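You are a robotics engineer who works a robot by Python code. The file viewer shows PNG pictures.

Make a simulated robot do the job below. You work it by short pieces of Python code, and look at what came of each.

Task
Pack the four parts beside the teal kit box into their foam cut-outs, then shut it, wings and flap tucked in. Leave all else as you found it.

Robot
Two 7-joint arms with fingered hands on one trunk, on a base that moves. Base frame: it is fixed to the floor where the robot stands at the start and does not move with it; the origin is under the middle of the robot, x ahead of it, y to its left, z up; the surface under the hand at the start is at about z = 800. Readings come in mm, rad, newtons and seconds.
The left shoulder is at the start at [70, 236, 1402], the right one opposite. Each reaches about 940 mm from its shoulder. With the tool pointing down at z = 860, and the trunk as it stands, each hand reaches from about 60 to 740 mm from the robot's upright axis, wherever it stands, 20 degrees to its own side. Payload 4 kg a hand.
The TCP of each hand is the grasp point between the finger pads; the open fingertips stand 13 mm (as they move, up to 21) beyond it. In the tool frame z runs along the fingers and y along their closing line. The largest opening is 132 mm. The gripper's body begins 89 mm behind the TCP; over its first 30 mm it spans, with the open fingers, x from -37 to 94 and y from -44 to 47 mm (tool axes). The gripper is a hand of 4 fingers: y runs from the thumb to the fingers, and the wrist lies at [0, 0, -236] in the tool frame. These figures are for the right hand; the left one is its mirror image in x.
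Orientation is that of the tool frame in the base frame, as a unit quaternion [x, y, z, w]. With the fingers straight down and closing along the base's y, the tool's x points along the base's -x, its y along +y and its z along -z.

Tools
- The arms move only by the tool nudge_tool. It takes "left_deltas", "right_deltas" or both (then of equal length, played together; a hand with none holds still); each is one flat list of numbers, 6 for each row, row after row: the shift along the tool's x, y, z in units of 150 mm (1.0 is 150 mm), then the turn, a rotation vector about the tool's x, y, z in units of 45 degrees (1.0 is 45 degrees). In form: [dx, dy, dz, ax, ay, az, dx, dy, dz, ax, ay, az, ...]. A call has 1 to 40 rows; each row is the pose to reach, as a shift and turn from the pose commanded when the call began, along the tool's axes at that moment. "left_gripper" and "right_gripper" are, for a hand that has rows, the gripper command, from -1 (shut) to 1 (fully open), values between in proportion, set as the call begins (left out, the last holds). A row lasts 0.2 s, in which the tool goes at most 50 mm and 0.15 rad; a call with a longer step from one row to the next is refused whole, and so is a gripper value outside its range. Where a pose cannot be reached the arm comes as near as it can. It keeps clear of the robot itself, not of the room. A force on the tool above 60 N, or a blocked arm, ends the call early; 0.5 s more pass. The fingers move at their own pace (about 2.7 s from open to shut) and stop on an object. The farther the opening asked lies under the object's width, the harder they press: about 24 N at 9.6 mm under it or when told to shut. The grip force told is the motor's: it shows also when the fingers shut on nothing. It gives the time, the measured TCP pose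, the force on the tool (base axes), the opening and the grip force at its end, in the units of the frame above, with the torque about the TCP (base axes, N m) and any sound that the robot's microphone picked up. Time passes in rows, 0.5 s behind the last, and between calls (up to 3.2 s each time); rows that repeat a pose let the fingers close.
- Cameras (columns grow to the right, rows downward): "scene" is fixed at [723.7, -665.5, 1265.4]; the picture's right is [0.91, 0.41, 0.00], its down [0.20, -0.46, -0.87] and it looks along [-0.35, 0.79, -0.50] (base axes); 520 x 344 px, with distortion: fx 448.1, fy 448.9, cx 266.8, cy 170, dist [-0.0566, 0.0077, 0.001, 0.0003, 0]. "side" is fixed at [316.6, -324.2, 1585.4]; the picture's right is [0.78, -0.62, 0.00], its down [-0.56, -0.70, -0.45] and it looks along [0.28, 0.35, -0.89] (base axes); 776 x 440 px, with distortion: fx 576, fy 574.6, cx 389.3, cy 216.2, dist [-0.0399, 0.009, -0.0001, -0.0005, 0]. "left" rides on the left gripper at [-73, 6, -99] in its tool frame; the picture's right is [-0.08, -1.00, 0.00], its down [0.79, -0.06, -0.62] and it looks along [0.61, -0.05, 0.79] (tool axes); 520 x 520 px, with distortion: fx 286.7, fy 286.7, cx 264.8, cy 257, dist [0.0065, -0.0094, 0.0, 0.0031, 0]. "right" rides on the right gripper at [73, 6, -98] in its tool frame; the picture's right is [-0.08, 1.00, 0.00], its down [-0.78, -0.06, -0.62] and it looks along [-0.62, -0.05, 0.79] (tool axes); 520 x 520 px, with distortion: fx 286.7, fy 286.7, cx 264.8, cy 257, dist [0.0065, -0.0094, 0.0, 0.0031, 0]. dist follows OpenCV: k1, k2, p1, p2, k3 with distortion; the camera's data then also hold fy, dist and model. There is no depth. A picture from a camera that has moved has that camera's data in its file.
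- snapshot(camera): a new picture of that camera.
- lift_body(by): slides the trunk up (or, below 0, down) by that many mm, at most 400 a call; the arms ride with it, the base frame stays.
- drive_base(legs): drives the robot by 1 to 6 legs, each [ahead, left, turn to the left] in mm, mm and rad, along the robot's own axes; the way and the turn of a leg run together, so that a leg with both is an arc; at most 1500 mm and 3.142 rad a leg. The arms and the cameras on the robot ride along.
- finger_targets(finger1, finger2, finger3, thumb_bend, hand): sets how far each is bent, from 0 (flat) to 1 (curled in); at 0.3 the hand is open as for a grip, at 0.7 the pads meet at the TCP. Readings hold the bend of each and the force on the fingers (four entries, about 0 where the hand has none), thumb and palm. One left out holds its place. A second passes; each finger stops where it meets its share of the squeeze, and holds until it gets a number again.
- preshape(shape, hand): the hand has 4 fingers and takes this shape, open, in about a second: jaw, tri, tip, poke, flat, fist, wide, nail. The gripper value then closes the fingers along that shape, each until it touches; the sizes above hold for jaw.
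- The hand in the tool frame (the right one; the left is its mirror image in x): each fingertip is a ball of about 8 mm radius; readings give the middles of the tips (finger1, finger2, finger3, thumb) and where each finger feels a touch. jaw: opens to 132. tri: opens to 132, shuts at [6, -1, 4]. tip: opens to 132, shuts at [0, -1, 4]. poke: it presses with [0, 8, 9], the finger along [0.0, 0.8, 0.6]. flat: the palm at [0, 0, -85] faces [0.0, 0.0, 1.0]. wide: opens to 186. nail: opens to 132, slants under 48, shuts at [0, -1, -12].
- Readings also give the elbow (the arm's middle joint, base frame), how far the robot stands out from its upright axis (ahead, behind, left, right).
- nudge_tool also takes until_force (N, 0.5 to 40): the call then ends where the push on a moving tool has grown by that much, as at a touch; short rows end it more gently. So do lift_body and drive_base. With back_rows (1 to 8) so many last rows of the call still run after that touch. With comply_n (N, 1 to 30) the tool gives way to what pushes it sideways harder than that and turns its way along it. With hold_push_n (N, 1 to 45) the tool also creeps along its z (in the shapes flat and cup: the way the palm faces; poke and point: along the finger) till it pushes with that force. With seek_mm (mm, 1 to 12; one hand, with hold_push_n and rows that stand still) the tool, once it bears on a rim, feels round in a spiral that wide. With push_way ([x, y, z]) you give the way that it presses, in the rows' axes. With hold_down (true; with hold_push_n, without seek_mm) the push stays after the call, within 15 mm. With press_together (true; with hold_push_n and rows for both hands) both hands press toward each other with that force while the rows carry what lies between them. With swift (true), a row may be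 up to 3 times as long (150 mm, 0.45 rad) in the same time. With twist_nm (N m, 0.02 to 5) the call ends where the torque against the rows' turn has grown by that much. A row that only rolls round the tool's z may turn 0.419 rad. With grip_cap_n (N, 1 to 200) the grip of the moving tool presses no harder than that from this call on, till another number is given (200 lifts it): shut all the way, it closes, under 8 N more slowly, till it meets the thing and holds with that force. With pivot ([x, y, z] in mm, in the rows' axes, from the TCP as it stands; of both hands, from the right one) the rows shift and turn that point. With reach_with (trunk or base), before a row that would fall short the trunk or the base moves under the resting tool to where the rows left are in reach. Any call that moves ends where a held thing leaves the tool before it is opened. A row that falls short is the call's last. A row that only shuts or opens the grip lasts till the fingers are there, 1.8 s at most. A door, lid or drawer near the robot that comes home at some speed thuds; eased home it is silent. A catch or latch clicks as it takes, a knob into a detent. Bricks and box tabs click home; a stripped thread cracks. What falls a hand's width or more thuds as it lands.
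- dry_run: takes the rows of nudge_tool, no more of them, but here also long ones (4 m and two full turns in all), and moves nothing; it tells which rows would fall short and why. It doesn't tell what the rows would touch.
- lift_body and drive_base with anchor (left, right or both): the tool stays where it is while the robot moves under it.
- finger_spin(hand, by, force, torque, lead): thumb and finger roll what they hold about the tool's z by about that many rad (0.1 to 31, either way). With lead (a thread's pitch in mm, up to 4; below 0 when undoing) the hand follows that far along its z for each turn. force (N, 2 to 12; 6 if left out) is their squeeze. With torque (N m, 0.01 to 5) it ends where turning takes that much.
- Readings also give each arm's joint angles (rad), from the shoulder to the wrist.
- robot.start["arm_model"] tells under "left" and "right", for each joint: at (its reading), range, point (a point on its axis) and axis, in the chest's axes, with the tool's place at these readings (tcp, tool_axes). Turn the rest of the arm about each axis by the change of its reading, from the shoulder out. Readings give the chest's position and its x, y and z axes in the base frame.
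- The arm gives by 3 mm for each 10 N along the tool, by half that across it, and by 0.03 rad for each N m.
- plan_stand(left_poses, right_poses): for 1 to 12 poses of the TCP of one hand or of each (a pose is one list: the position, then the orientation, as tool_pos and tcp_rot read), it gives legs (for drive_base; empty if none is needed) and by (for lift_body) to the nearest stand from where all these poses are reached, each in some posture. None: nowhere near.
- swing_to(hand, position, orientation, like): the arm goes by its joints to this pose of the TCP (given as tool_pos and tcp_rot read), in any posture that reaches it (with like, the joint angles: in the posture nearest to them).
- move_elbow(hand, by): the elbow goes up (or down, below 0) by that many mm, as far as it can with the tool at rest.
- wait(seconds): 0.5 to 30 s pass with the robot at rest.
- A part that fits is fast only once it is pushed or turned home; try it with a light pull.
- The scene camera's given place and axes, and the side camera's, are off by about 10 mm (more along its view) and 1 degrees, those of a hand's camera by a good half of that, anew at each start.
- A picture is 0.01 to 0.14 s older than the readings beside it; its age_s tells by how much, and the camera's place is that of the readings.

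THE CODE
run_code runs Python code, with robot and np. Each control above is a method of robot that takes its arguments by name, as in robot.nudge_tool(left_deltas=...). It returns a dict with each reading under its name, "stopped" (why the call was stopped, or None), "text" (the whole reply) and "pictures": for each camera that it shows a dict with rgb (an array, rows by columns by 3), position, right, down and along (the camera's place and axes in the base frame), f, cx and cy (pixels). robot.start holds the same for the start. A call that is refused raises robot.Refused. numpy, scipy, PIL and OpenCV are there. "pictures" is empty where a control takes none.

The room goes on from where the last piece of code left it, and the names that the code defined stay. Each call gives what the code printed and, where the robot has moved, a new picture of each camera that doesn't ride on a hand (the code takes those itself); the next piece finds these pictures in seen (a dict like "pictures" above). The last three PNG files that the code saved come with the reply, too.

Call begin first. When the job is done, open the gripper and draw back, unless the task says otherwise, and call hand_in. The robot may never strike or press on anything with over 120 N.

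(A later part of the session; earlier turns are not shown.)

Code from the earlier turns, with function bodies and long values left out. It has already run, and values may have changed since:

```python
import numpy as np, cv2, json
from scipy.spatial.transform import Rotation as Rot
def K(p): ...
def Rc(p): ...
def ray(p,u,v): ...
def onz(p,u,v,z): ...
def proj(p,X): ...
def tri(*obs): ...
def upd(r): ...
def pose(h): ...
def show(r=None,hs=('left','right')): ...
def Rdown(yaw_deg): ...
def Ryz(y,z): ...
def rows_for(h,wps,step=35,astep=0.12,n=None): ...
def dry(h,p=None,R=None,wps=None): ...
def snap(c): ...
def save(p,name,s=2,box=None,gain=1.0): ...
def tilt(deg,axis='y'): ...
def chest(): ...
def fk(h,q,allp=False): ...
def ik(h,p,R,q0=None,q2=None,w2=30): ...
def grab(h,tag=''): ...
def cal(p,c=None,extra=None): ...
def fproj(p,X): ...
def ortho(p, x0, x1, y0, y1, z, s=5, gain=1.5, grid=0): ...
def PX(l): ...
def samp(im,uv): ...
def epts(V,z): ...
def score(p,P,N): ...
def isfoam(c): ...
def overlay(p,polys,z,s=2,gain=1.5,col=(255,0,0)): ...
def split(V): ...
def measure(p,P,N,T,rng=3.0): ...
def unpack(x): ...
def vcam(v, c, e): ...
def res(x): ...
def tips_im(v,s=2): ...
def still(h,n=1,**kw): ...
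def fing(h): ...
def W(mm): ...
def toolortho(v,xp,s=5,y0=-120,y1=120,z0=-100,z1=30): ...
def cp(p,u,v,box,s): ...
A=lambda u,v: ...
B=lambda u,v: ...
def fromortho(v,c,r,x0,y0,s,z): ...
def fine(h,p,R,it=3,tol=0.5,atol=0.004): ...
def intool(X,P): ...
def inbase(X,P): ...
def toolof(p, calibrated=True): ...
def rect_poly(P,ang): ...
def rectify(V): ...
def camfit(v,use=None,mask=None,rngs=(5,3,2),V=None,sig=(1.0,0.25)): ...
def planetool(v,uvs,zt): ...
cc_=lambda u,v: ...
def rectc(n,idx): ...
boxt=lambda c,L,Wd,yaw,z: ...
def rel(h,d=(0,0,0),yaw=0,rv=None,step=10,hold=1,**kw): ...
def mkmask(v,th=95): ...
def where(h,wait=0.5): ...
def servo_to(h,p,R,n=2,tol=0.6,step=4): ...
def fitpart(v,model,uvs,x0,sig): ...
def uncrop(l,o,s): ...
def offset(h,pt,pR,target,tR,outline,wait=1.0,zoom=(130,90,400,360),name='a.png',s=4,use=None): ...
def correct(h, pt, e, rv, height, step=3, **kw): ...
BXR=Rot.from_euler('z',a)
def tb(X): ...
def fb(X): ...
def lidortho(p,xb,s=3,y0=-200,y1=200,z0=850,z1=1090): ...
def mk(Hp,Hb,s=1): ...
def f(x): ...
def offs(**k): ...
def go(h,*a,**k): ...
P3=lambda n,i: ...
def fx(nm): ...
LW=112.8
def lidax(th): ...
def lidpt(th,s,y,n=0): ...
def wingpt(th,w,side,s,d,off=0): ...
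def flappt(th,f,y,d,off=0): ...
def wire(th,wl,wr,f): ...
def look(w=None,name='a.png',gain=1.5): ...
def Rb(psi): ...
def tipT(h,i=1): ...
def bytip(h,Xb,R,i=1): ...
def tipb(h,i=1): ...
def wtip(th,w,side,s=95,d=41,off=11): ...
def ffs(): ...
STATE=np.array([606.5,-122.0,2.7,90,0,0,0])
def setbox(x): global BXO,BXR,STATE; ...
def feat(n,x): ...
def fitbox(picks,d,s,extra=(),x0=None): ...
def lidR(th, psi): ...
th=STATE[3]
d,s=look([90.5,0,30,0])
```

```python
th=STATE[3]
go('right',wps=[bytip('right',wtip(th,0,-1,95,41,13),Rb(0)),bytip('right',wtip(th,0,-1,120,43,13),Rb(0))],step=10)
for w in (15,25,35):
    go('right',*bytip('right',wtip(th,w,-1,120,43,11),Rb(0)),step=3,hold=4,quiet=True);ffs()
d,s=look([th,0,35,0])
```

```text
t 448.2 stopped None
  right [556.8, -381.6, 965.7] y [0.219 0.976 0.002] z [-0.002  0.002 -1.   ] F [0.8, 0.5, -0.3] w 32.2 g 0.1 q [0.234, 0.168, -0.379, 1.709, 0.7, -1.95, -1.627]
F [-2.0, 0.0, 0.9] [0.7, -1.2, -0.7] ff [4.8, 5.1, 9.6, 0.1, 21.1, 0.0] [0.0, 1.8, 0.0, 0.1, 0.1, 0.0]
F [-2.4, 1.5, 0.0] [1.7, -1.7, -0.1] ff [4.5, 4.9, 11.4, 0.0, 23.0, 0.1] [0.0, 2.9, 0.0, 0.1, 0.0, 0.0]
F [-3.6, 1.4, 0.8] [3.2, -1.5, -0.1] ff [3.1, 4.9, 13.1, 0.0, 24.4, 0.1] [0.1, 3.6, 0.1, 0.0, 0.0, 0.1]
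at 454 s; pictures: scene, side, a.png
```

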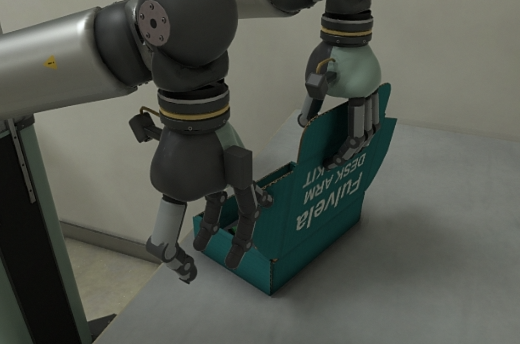

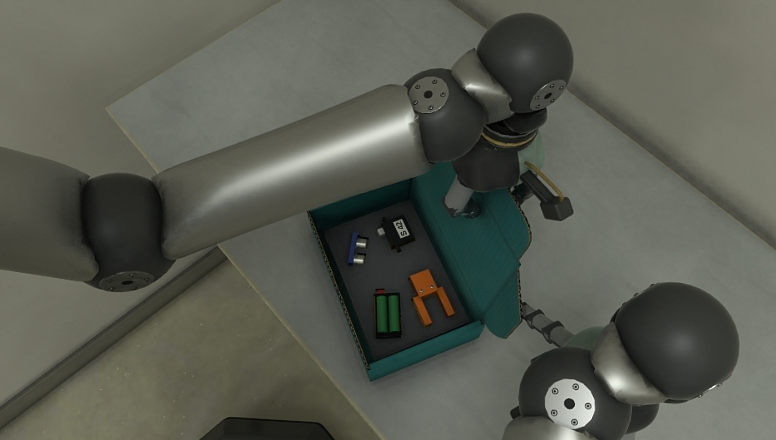

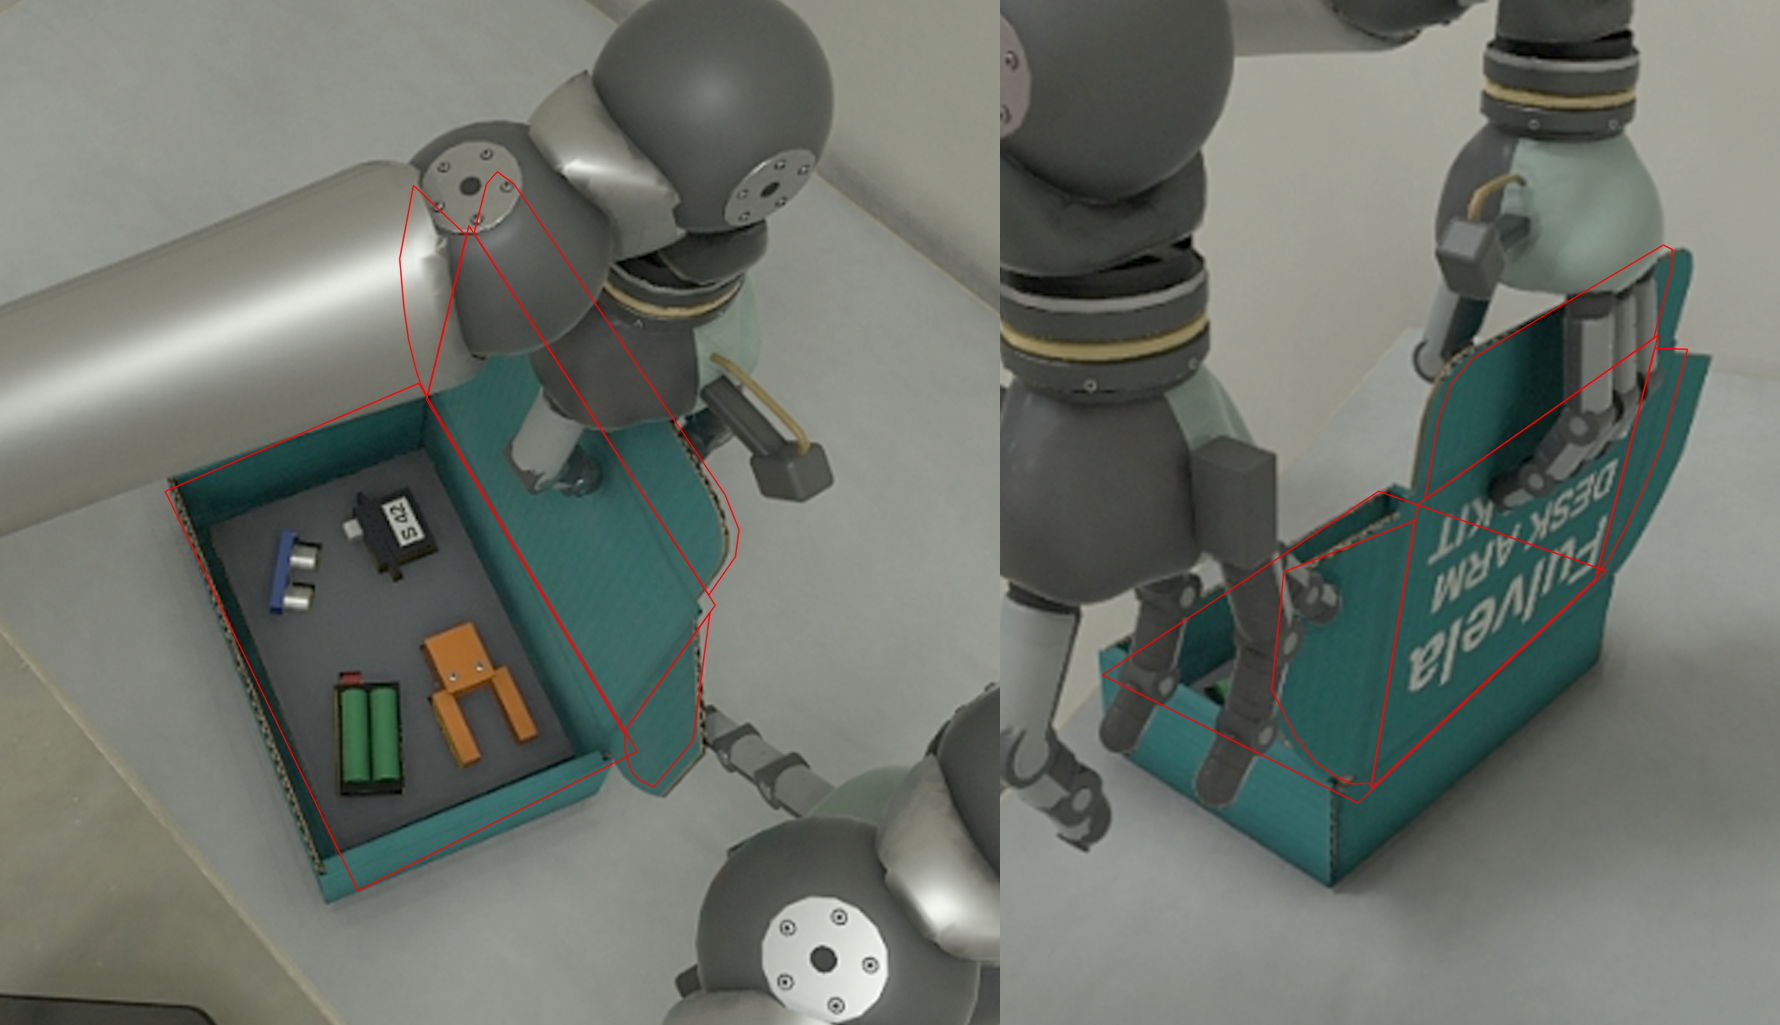

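```python
fitbox([('FL',169,477),('FR',329,878),('FRb',326,903),('BR',611,757),('WRt',706,757),('WRs',664,796),('LCr',700,601),('BRb',1332,886),('BLb',1599,661),('WLt',1711,356),('BR',1334,779),('FR',1099,650)],d,s,x0=[590,-120,-17,97,0,20,0])
for i in range(4):
    rel('left',yaw=3,hold=4);ffs()
d,s=look(STATE[3:])
```

```text
box x,y,yaw,lid,wl,wr,flap [ 585.7 -117.5  -17.1   99.    -3.7   15.8    0. ] res [2.7 2.9 0.4 0.9 2.8 0.6 4.3 1.1 0.4 0.4 3.  1.3]
F [-2.0, 1.8, 0.6] [2.4, -1.5, -1.0] ff [1.6, 4.7, 14.1, 0.0, 23.1, 0.0] [0.0, 3.2, 0.0, 0.0, 0.0, 0.1]
F [-1.8, 2.9, -0.5] [2.6, -2.1, 0.0] ff [0.6, 4.4, 16.5, 0.1, 24.3, 0.1] [0.1, 3.3, 0.0, 0.1, 0.0, 0.0]
F [-2.1, 2.5, 0.2] [2.6, -2.2, -1.5] ff [2.1, 3.6, 17.0, 0.0, 25.8, 0.0] [0.0, 3.7, 0.1, 0.1, 0.1, 0.0]
F [-2.3, 2.1, 0.3] [2.9, -2.4, -1.3] ff [1.1, 3.6, 18.5, 0.1, 26.5, 0.0] [0.0, 3.6, 0.0, 0.1, 0.1, 0.0]
at 459 s; pictures: scene, side, a.png
```

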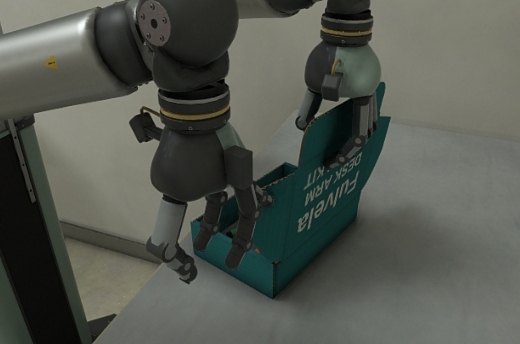

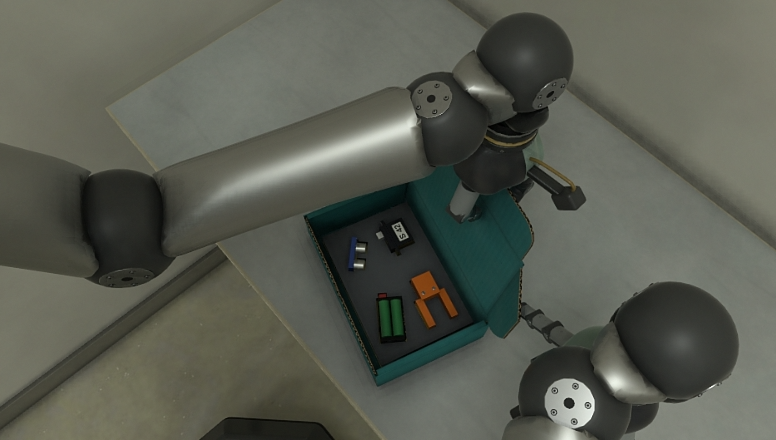

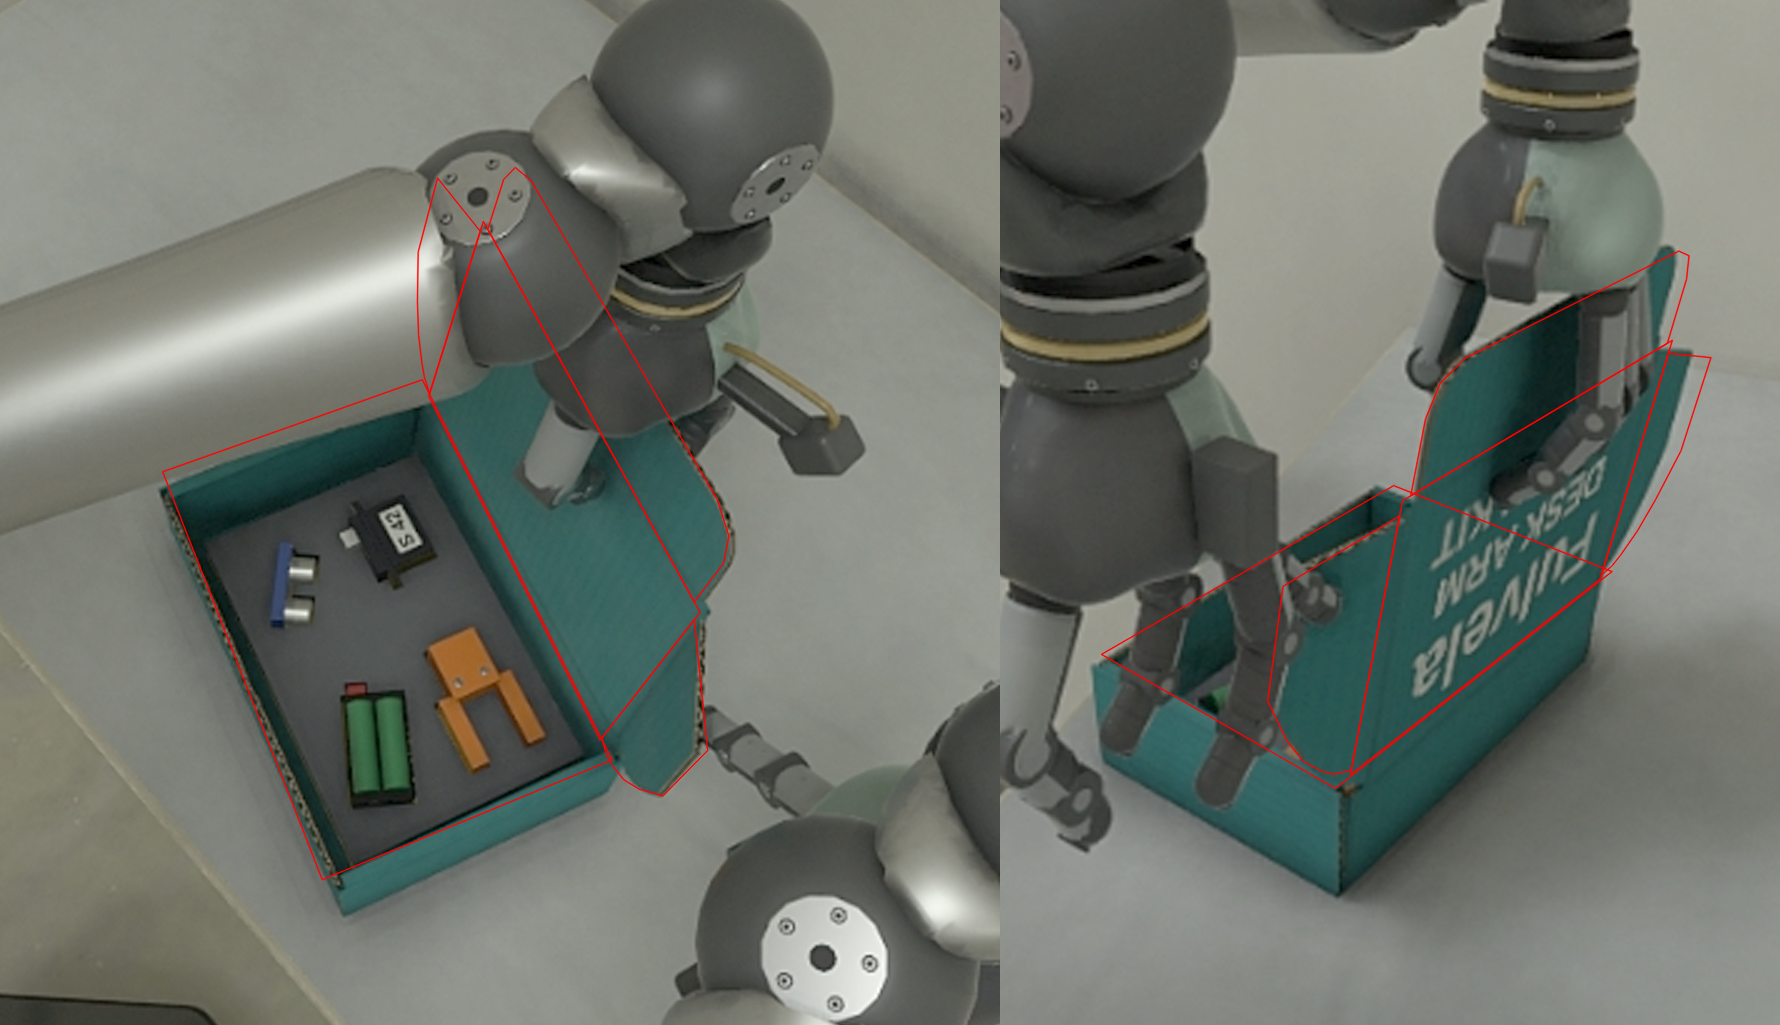

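```python
fitbox([('FL',160,491),('FR',346,893),('FRb',343,916),('BR',617,758),('WRt',702,755),('WRs',664,797),('LCr',706,608),('BRb',1339,896),('BLb',1590,655),('WLt',1692,352),('BR',1342,790),('FR',1091,665),('FRb',1100,753)],d,s,x0=[590,-120,-15,97,0,25,0])
print(tipb('right'));th=STATE[3]
def Rt(psi,t): return BXR*Rot.from_euler('y',-t,degrees=True)*Rdown(psi)
w0=STATE[5];print(wtip(th,w0,-1,120,43,11))
for w,t in ((40,3),(55,6),(70,9)):
    go('right',*bytip('right',wtip(th,w,-1,118,42,11),Rt(0,t)),step=3,hold=4,quiet=True);ffs()
d,s=look([th,0,70,0])
```

```text
box x,y,yaw,lid,wl,wr,flap [ 584.3 -119.2  -14.3   98.    -4.2   23.2    0. ] res [1.3 2.7 0.4 2.1 1.9 0.9 1.5 0.3 1.  0.1 1.7 0.9 2.9]
[   7.538 -151.933  986.401]
[   8.915 -156.652  983.786]
F [-4.3, 3.0, -0.1] [2.7, -2.5, -1.0] ff [0.6, 3.6, 18.9, 0.0, 26.3, 0.1] [0.1, 3.3, 0.0, 0.0, 0.0, 0.1]
F [-2.1, 2.7, 0.1] [1.8, -2.6, 0.0] ff [1.1, 3.7, 16.1, 0.0, 23.2, 0.0] [0.0, 2.6, 0.1, 0.0, 0.0, 0.1]
F [-0.8, 2.6, 0.1] [1.7, -1.8, 0.3] ff [2.1, 3.5, 13.6, 0.0, 20.8, 0.0] [0.1, 1.9, 0.0, 0.1, 0.0, 0.1]
at 464 s; pictures: scene, side, a.png
```

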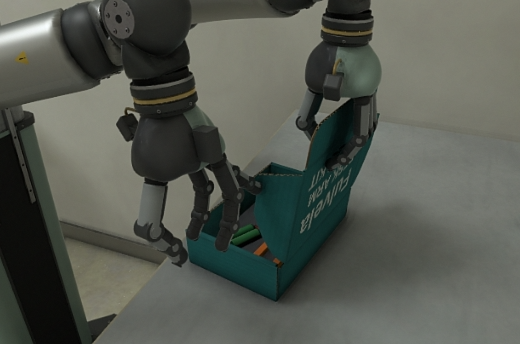

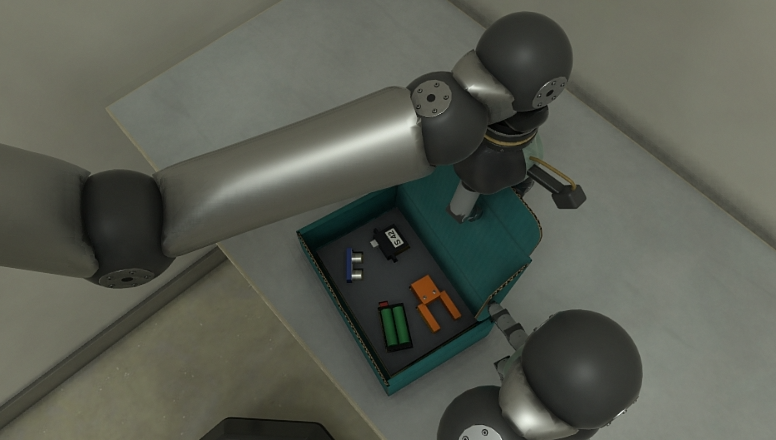

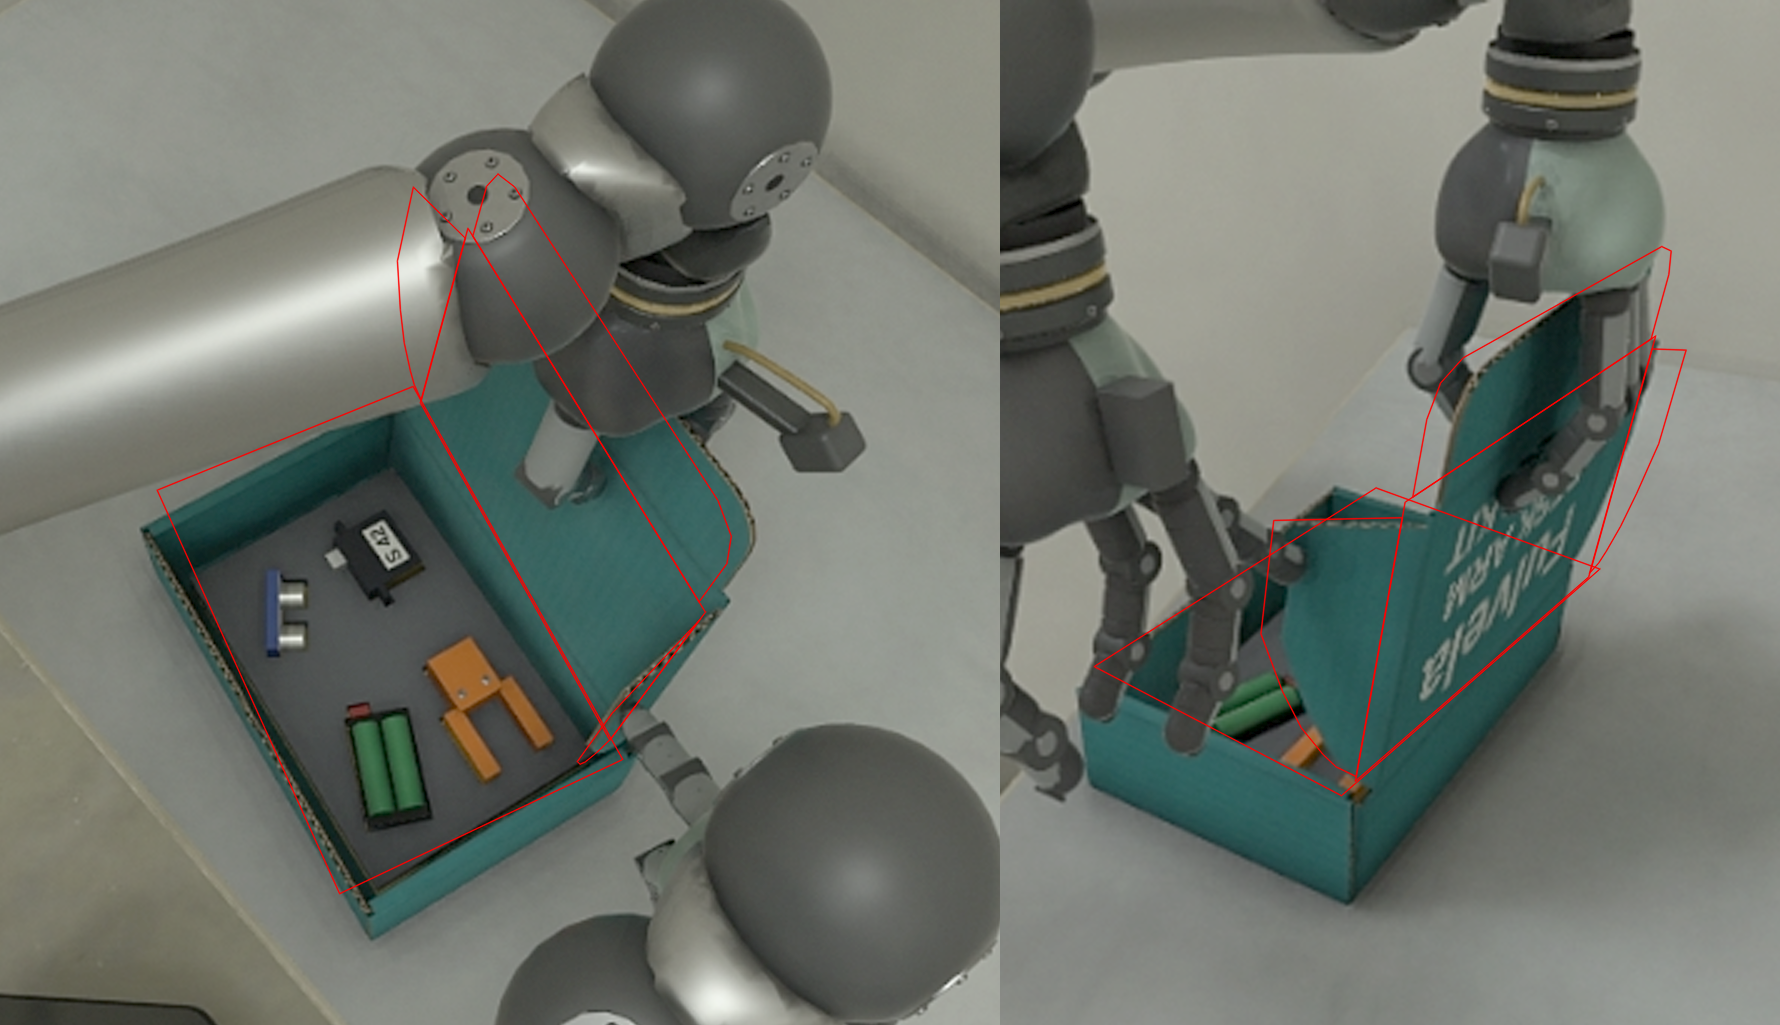

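```python
fitbox([('FL',141,530),('FR',376,918),('FRb',373,940),('BR',632,755),('LCr',729,599),('BRb',1351,905),('BLb',1561,645),('BR',1353,800),('FL',1337,487),('FRb',1086,782),('LCr',1432,515),('WRs',1283,632),('WRt',1297,522)],d,s,x0=[584,-120,-8,99,0,70,0])
th=STATE[3];T=tipb('right');print(T)
def wingcoord(T,th,w,side):
    a,m=lidax(th);v=T-lidpt(th,0,side*LW);u=v[1]*side;n=v@m;w=np.radians(w);return np.array([v@a,u*np.cos(w)+n*np.sin(w),u*np.sin(w)-n*np.cos(w)]).round(1)
print('s,d,off',wingcoord(T,th,STATE[5],-1))
_=look(STATE[3:])
```

```text
box x,y,yaw,lid,wl,wr,flap [ 578.8 -119.8   -8.4  100.3    0.    79.6    0. ] res [0.4 2.3 0.9 1.8 0.5 0.3 1.4 1.3 1.3 1.4 0.9 1.  1. ]
[ -28.426 -132.171  986.71 ]
s,d,off [115.8  51.7  10.2]
at 464 s; pictures: a.png
```

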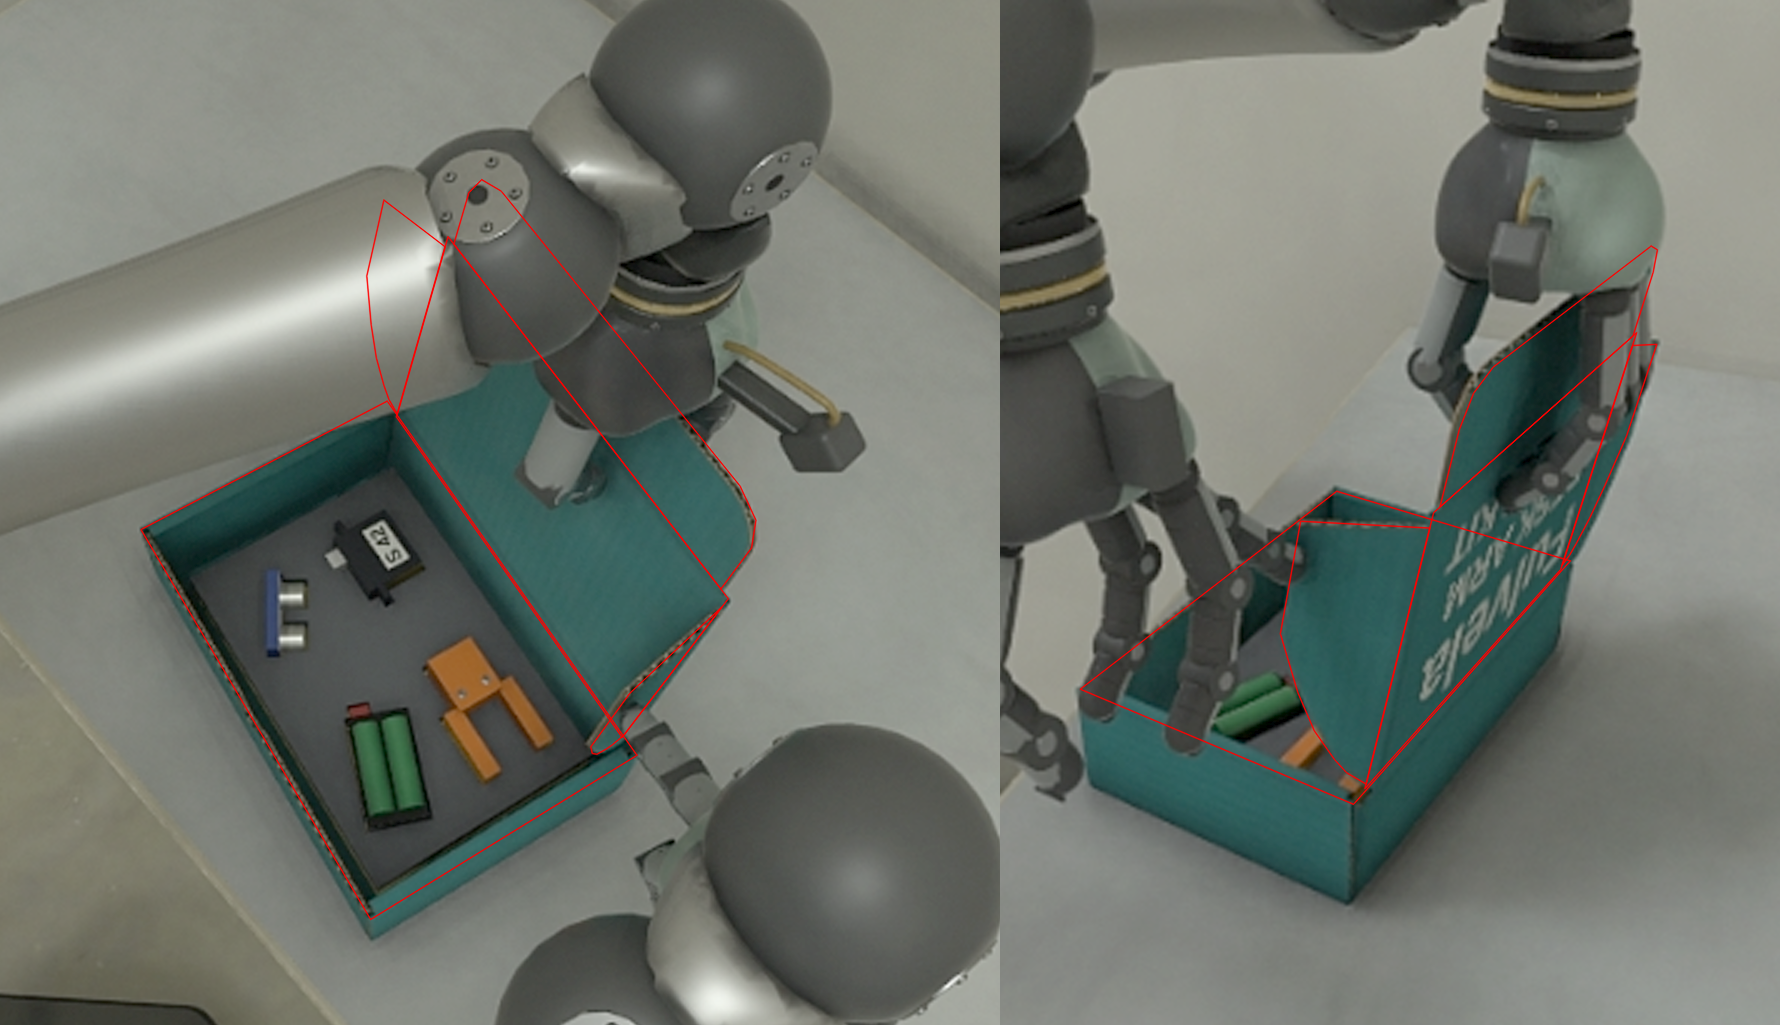

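```python
go('right',wps=[bytip('right',wtip(th,w,-1,114,dd,11),Rt(0,9)) for w,dd in((72,48),(64,45),(56,42),(48,40),(40,40),(32,40))],hold=4,step=5);ffs()
d,s=look(STATE[3:])
```

```text
t 467.8 stopped None
  right [549.9, -376.6, 964.0] y [ 0.142  0.99  -0.005] z [ 0.158 -0.027 -0.987] F [-0.4, -0.8, -0.3] w 32.2 g 0.0 q [0.131, 0.206, -0.433, 1.841, 0.702, -1.794, -1.627]
F [-0.8, 1.1, 0.2] [-0.4, -0.8, -0.3] ff [5.2, 3.8, 11.2, 0.0, 20.8, 0.0] [0.0, 0.0, 0.0, 0.0, 0.0, 0.0]
at 468 s; pictures: scene, side, a.png
```

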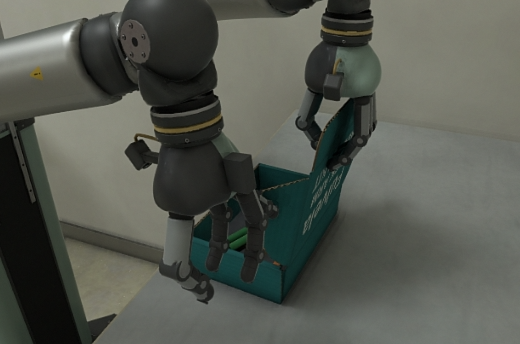

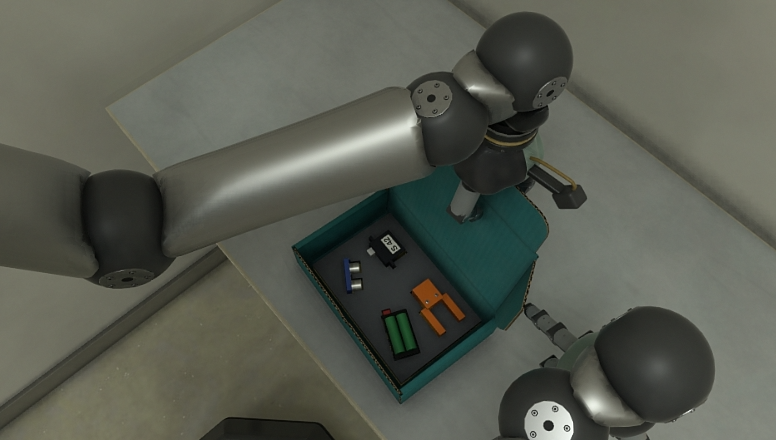

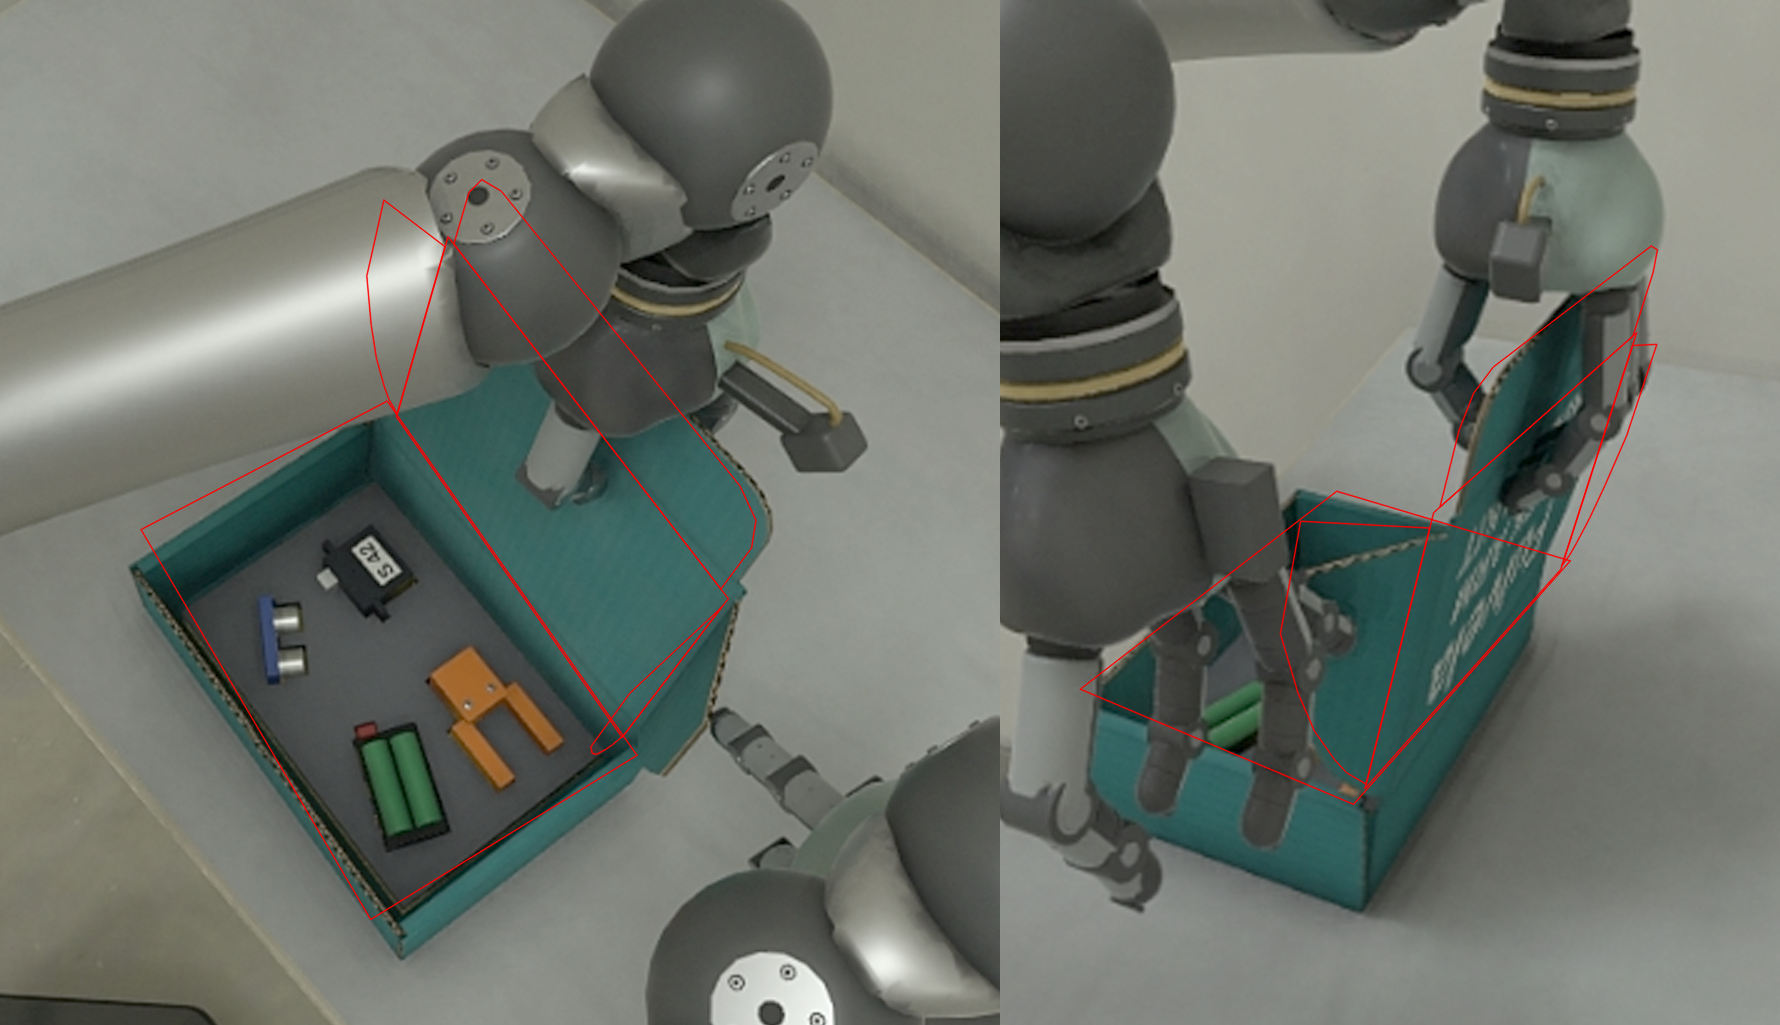

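```python
fitbox([('FL',131,569),('FR',407,935),('FRb',403,960),('BR',643,755),('LCr',745,591),('WRt',712,719),('WRs',663,773),('BRb',1362,911),('BLb',1531,642),('BR',1366,805),('FL',1299,490),('LCr',1455,523)],d,s,x0=[578,-120,-2,101,0,50,0])
print('s,d,off',wingcoord(tipb('right'),STATE[3],STATE[5],-1));show()
```

```text
box x,y,yaw,lid,wl,wr,flap [ 573.8 -121.7   -2.8  101.7    0.    50.9    0. ] res [0.4 2.6 0.8 2.9 1.8 0.5 0.6 1.2 0.6 2.4 2.1 1.2]
s,d,off [109.9  45.1  14. ]
t 467.8 stopped None
  left [598.7, -150.1, 1002.5] y [ 0.998  0.058 -0.007] z [-0.007 -0.007 -1.   ] F [-0.8, 1.1, 0.2] w 1.5 g 23.9 q [0.447, -0.14, -0.452, 1.431, 0.262, -1.902, 0.229]
  right [549.9, -376.6, 964.0] y [ 0.142  0.99  -0.005] z [ 0.158 -0.027 -0.987] F [-0.4, -0.8, -0.3] w 32.2 g 0.0 q [0.131, 0.206, -0.433, 1.841, 0.702, -1.794, -1.627]
at 468 s; pictures: none, as the robot has not moved
```

```python
th=STATE[3]
for ws in ((50,58,66,74,82),(90,98,106),(114,122)):
    go('right',wps=[bytip('right',wtip(th,w,-1,112,40,11),Rt(0,11)) for w in ws],hold=4,step=3,quiet=True);ffs()
d,s=look([th,0,122,0])
```

```text
F [-0.3, 2.8, 0.1] [0.3, -1.8, -0.7] ff [5.5, 4.1, 11.0, 0.1, 21.1, 0.0] [0.0, 1.5, 0.1, 0.0, 0.0, 0.0]
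F [-0.6, 3.3, 0.2] [-0.3, -1.6, 1.2] ff [5.7, 4.0, 10.2, 0.1, 20.4, 0.0] [0.0, 2.6, 0.0, 0.0, 0.1, 0.1]
F [0.4, 1.8, 0.4] [-1.8, -0.9, 0.6] ff [6.4, 4.2, 10.3, 0.0, 19.6, 0.1] [0.0, 2.1, 0.0, 0.0, 0.0, 0.0]
at 477 s; pictures: scene, side, a.png
```

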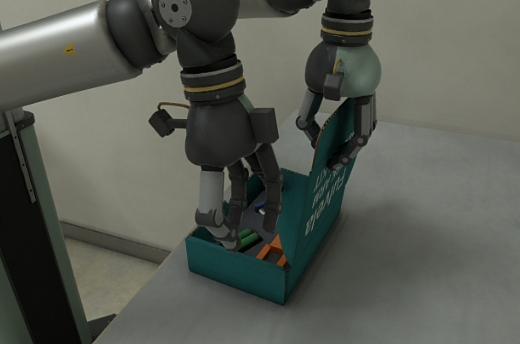

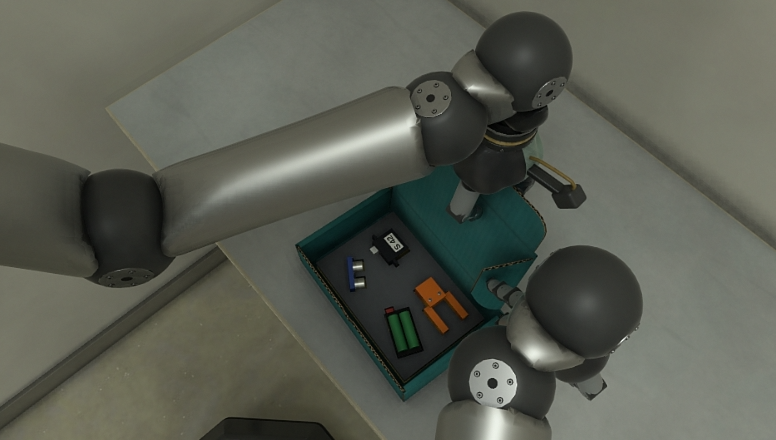

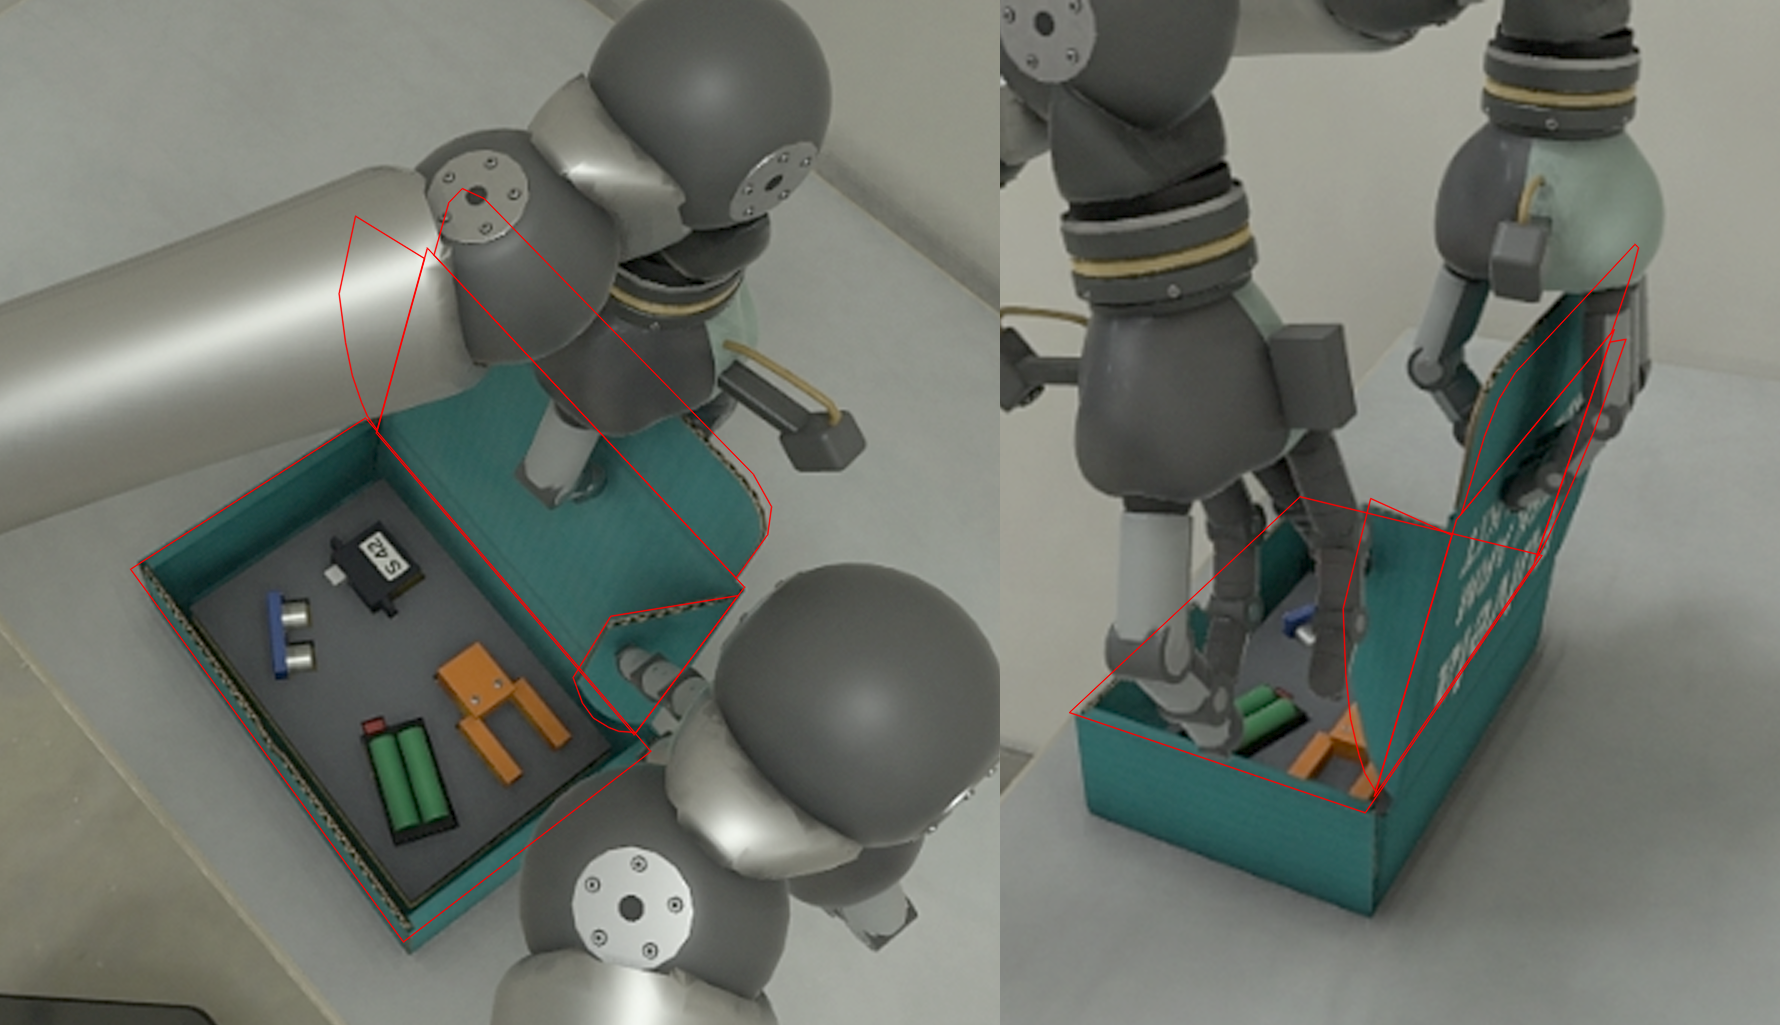

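```python
go('right',wps=[bytip('right',wtip(th,w,-1,112,40,11),Rt(0,11)) for w in (112,102,92,82,72,62)],hold=3,step=5,quiet=True);ffs()
d,s=look([th,0,90,0])
```

```text
F [-1.0, 0.3, 0.0] [-0.2, -0.2, 0.6] ff [6.4, 4.5, 10.1, 0.1, 21.1, 0.0] [0.0, 0.1, 0.0, 0.0, 0.1, 0.1]
at 480 s; pictures: scene, side, a.png
```

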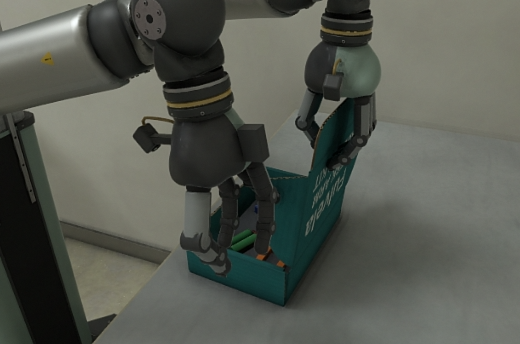

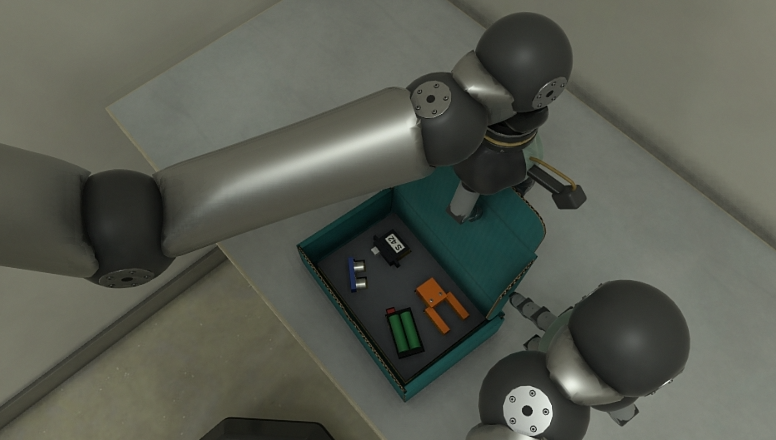

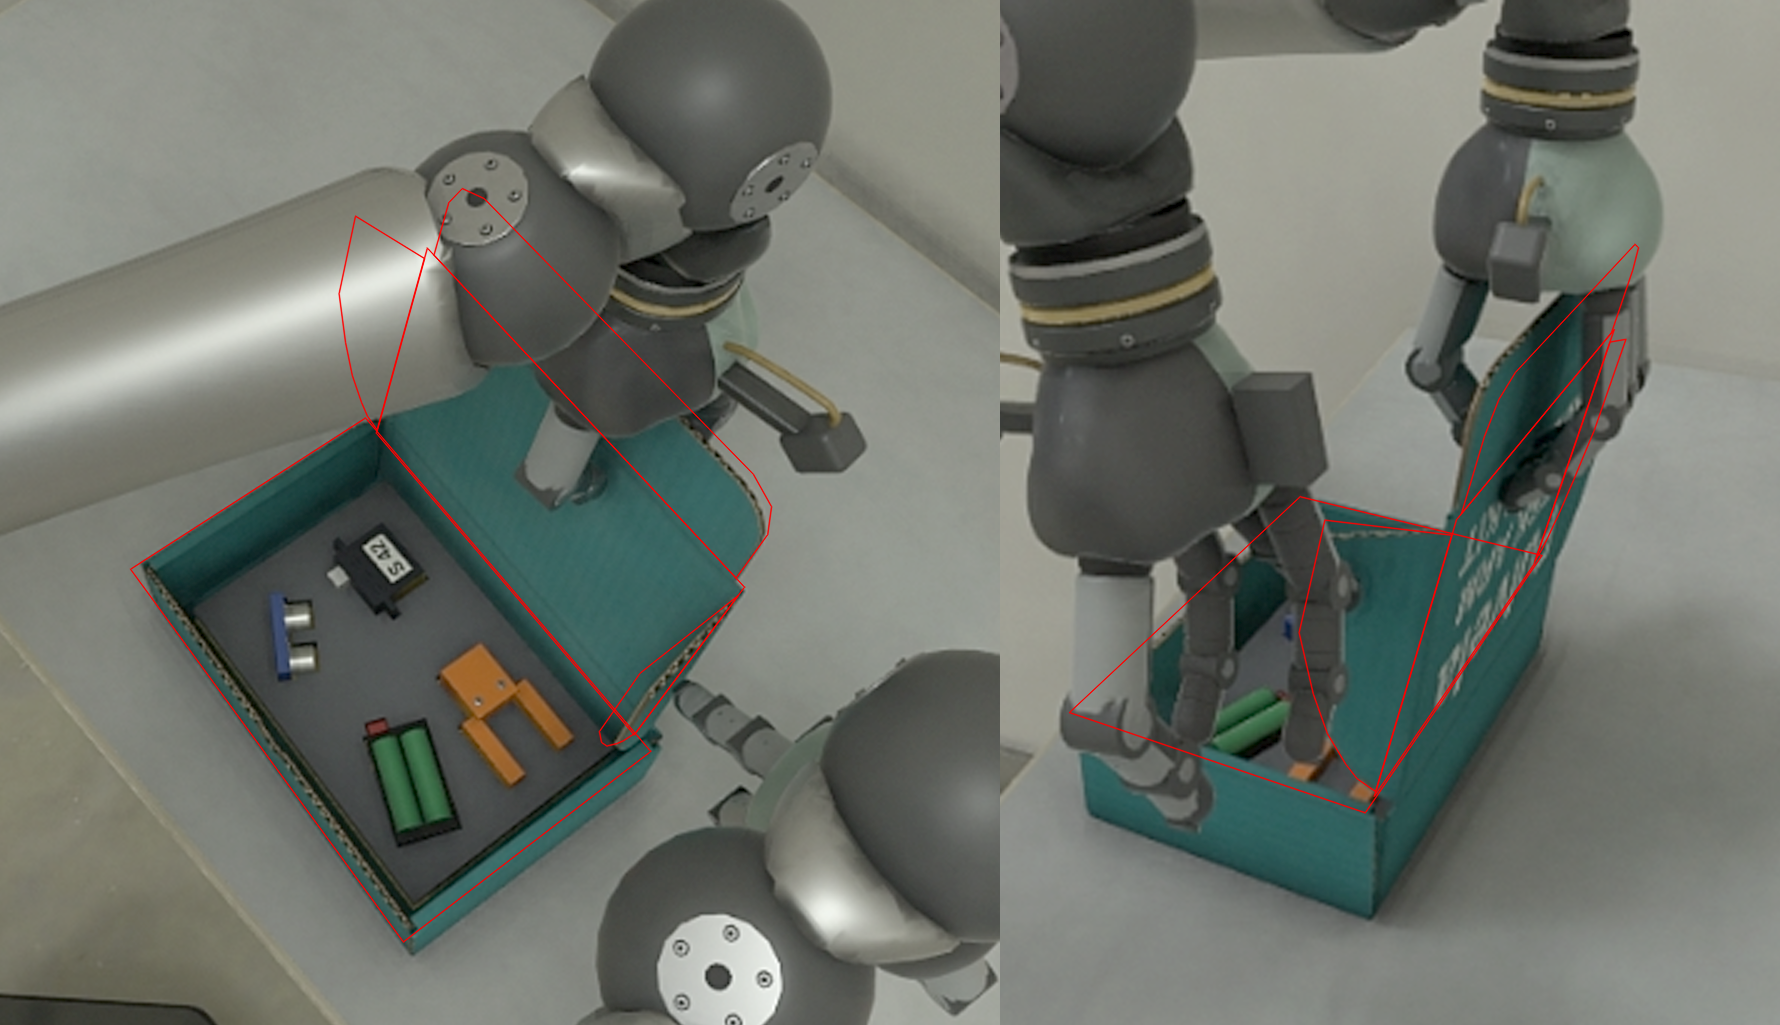

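```python
fitbox([('FL',142,563),('FR',416,931),('FRb',413,955),('BR',661,737),('LCr',742,592),('WRt',655,702),('WRs',618,749),('BRb',1372,919),('BLb',1543,645),('BR',1376,810),('FRb',1088,815),('LCr',1447,522)],d,s,x0=[578,-120,-2,101,0,76,0])
th=STATE[3]
for ws in ((72,82,92,102,112,122),(130,137,144)):
    go('right',wps=[bytip('right',wtip(th,w,-1,112,40,11),Rt(0,11)) for w in ws],hold=4,step=3,quiet=True);ffs()
d,s=look([th,0,144,0],'b.png')
go('right',wps=[bytip('right',wtip(th,w,-1,112,40,11),Rt(0,11)) for w in (132,122,112,102,92,82,72,62)],hold=3,step=5,quiet=True);ffs()
d,s=look([th,0,90,0])
```

```text
box x,y,yaw,lid,wl,wr,flap [ 580.6 -123.    -2.9   97.8    0.    77.7    0. ] res [0.2 1.4 0.5 3.2 0.6 1.7 0.6 0.7 0.7 2.7 0.6 2.5]
F [0.0, 2.1, 0.1] [0.1, -2.5, 1.0] ff [7.4, 4.4, 9.5, 0.0, 21.0, 0.0] [0.1, 2.2, 0.0, 0.1, 0.1, 0.0]
F [1.9, 5.0, 0.2] [-2.9, -4.1, 2.2] ff [7.7, 4.7, 9.4, 0.0, 19.3, 0.1] [0.1, 5.0, 0.0, 0.0, 0.1, 0.0]
F [-0.4, 1.6, -0.4] [0.9, 0.4, -0.3] ff [7.3, 4.5, 8.8, 0.0, 20.5, 0.0] [0.1, 0.0, 0.1, 0.0, 0.0, 0.0]
at 490 s; pictures: scene, side, b.png, a.png
```

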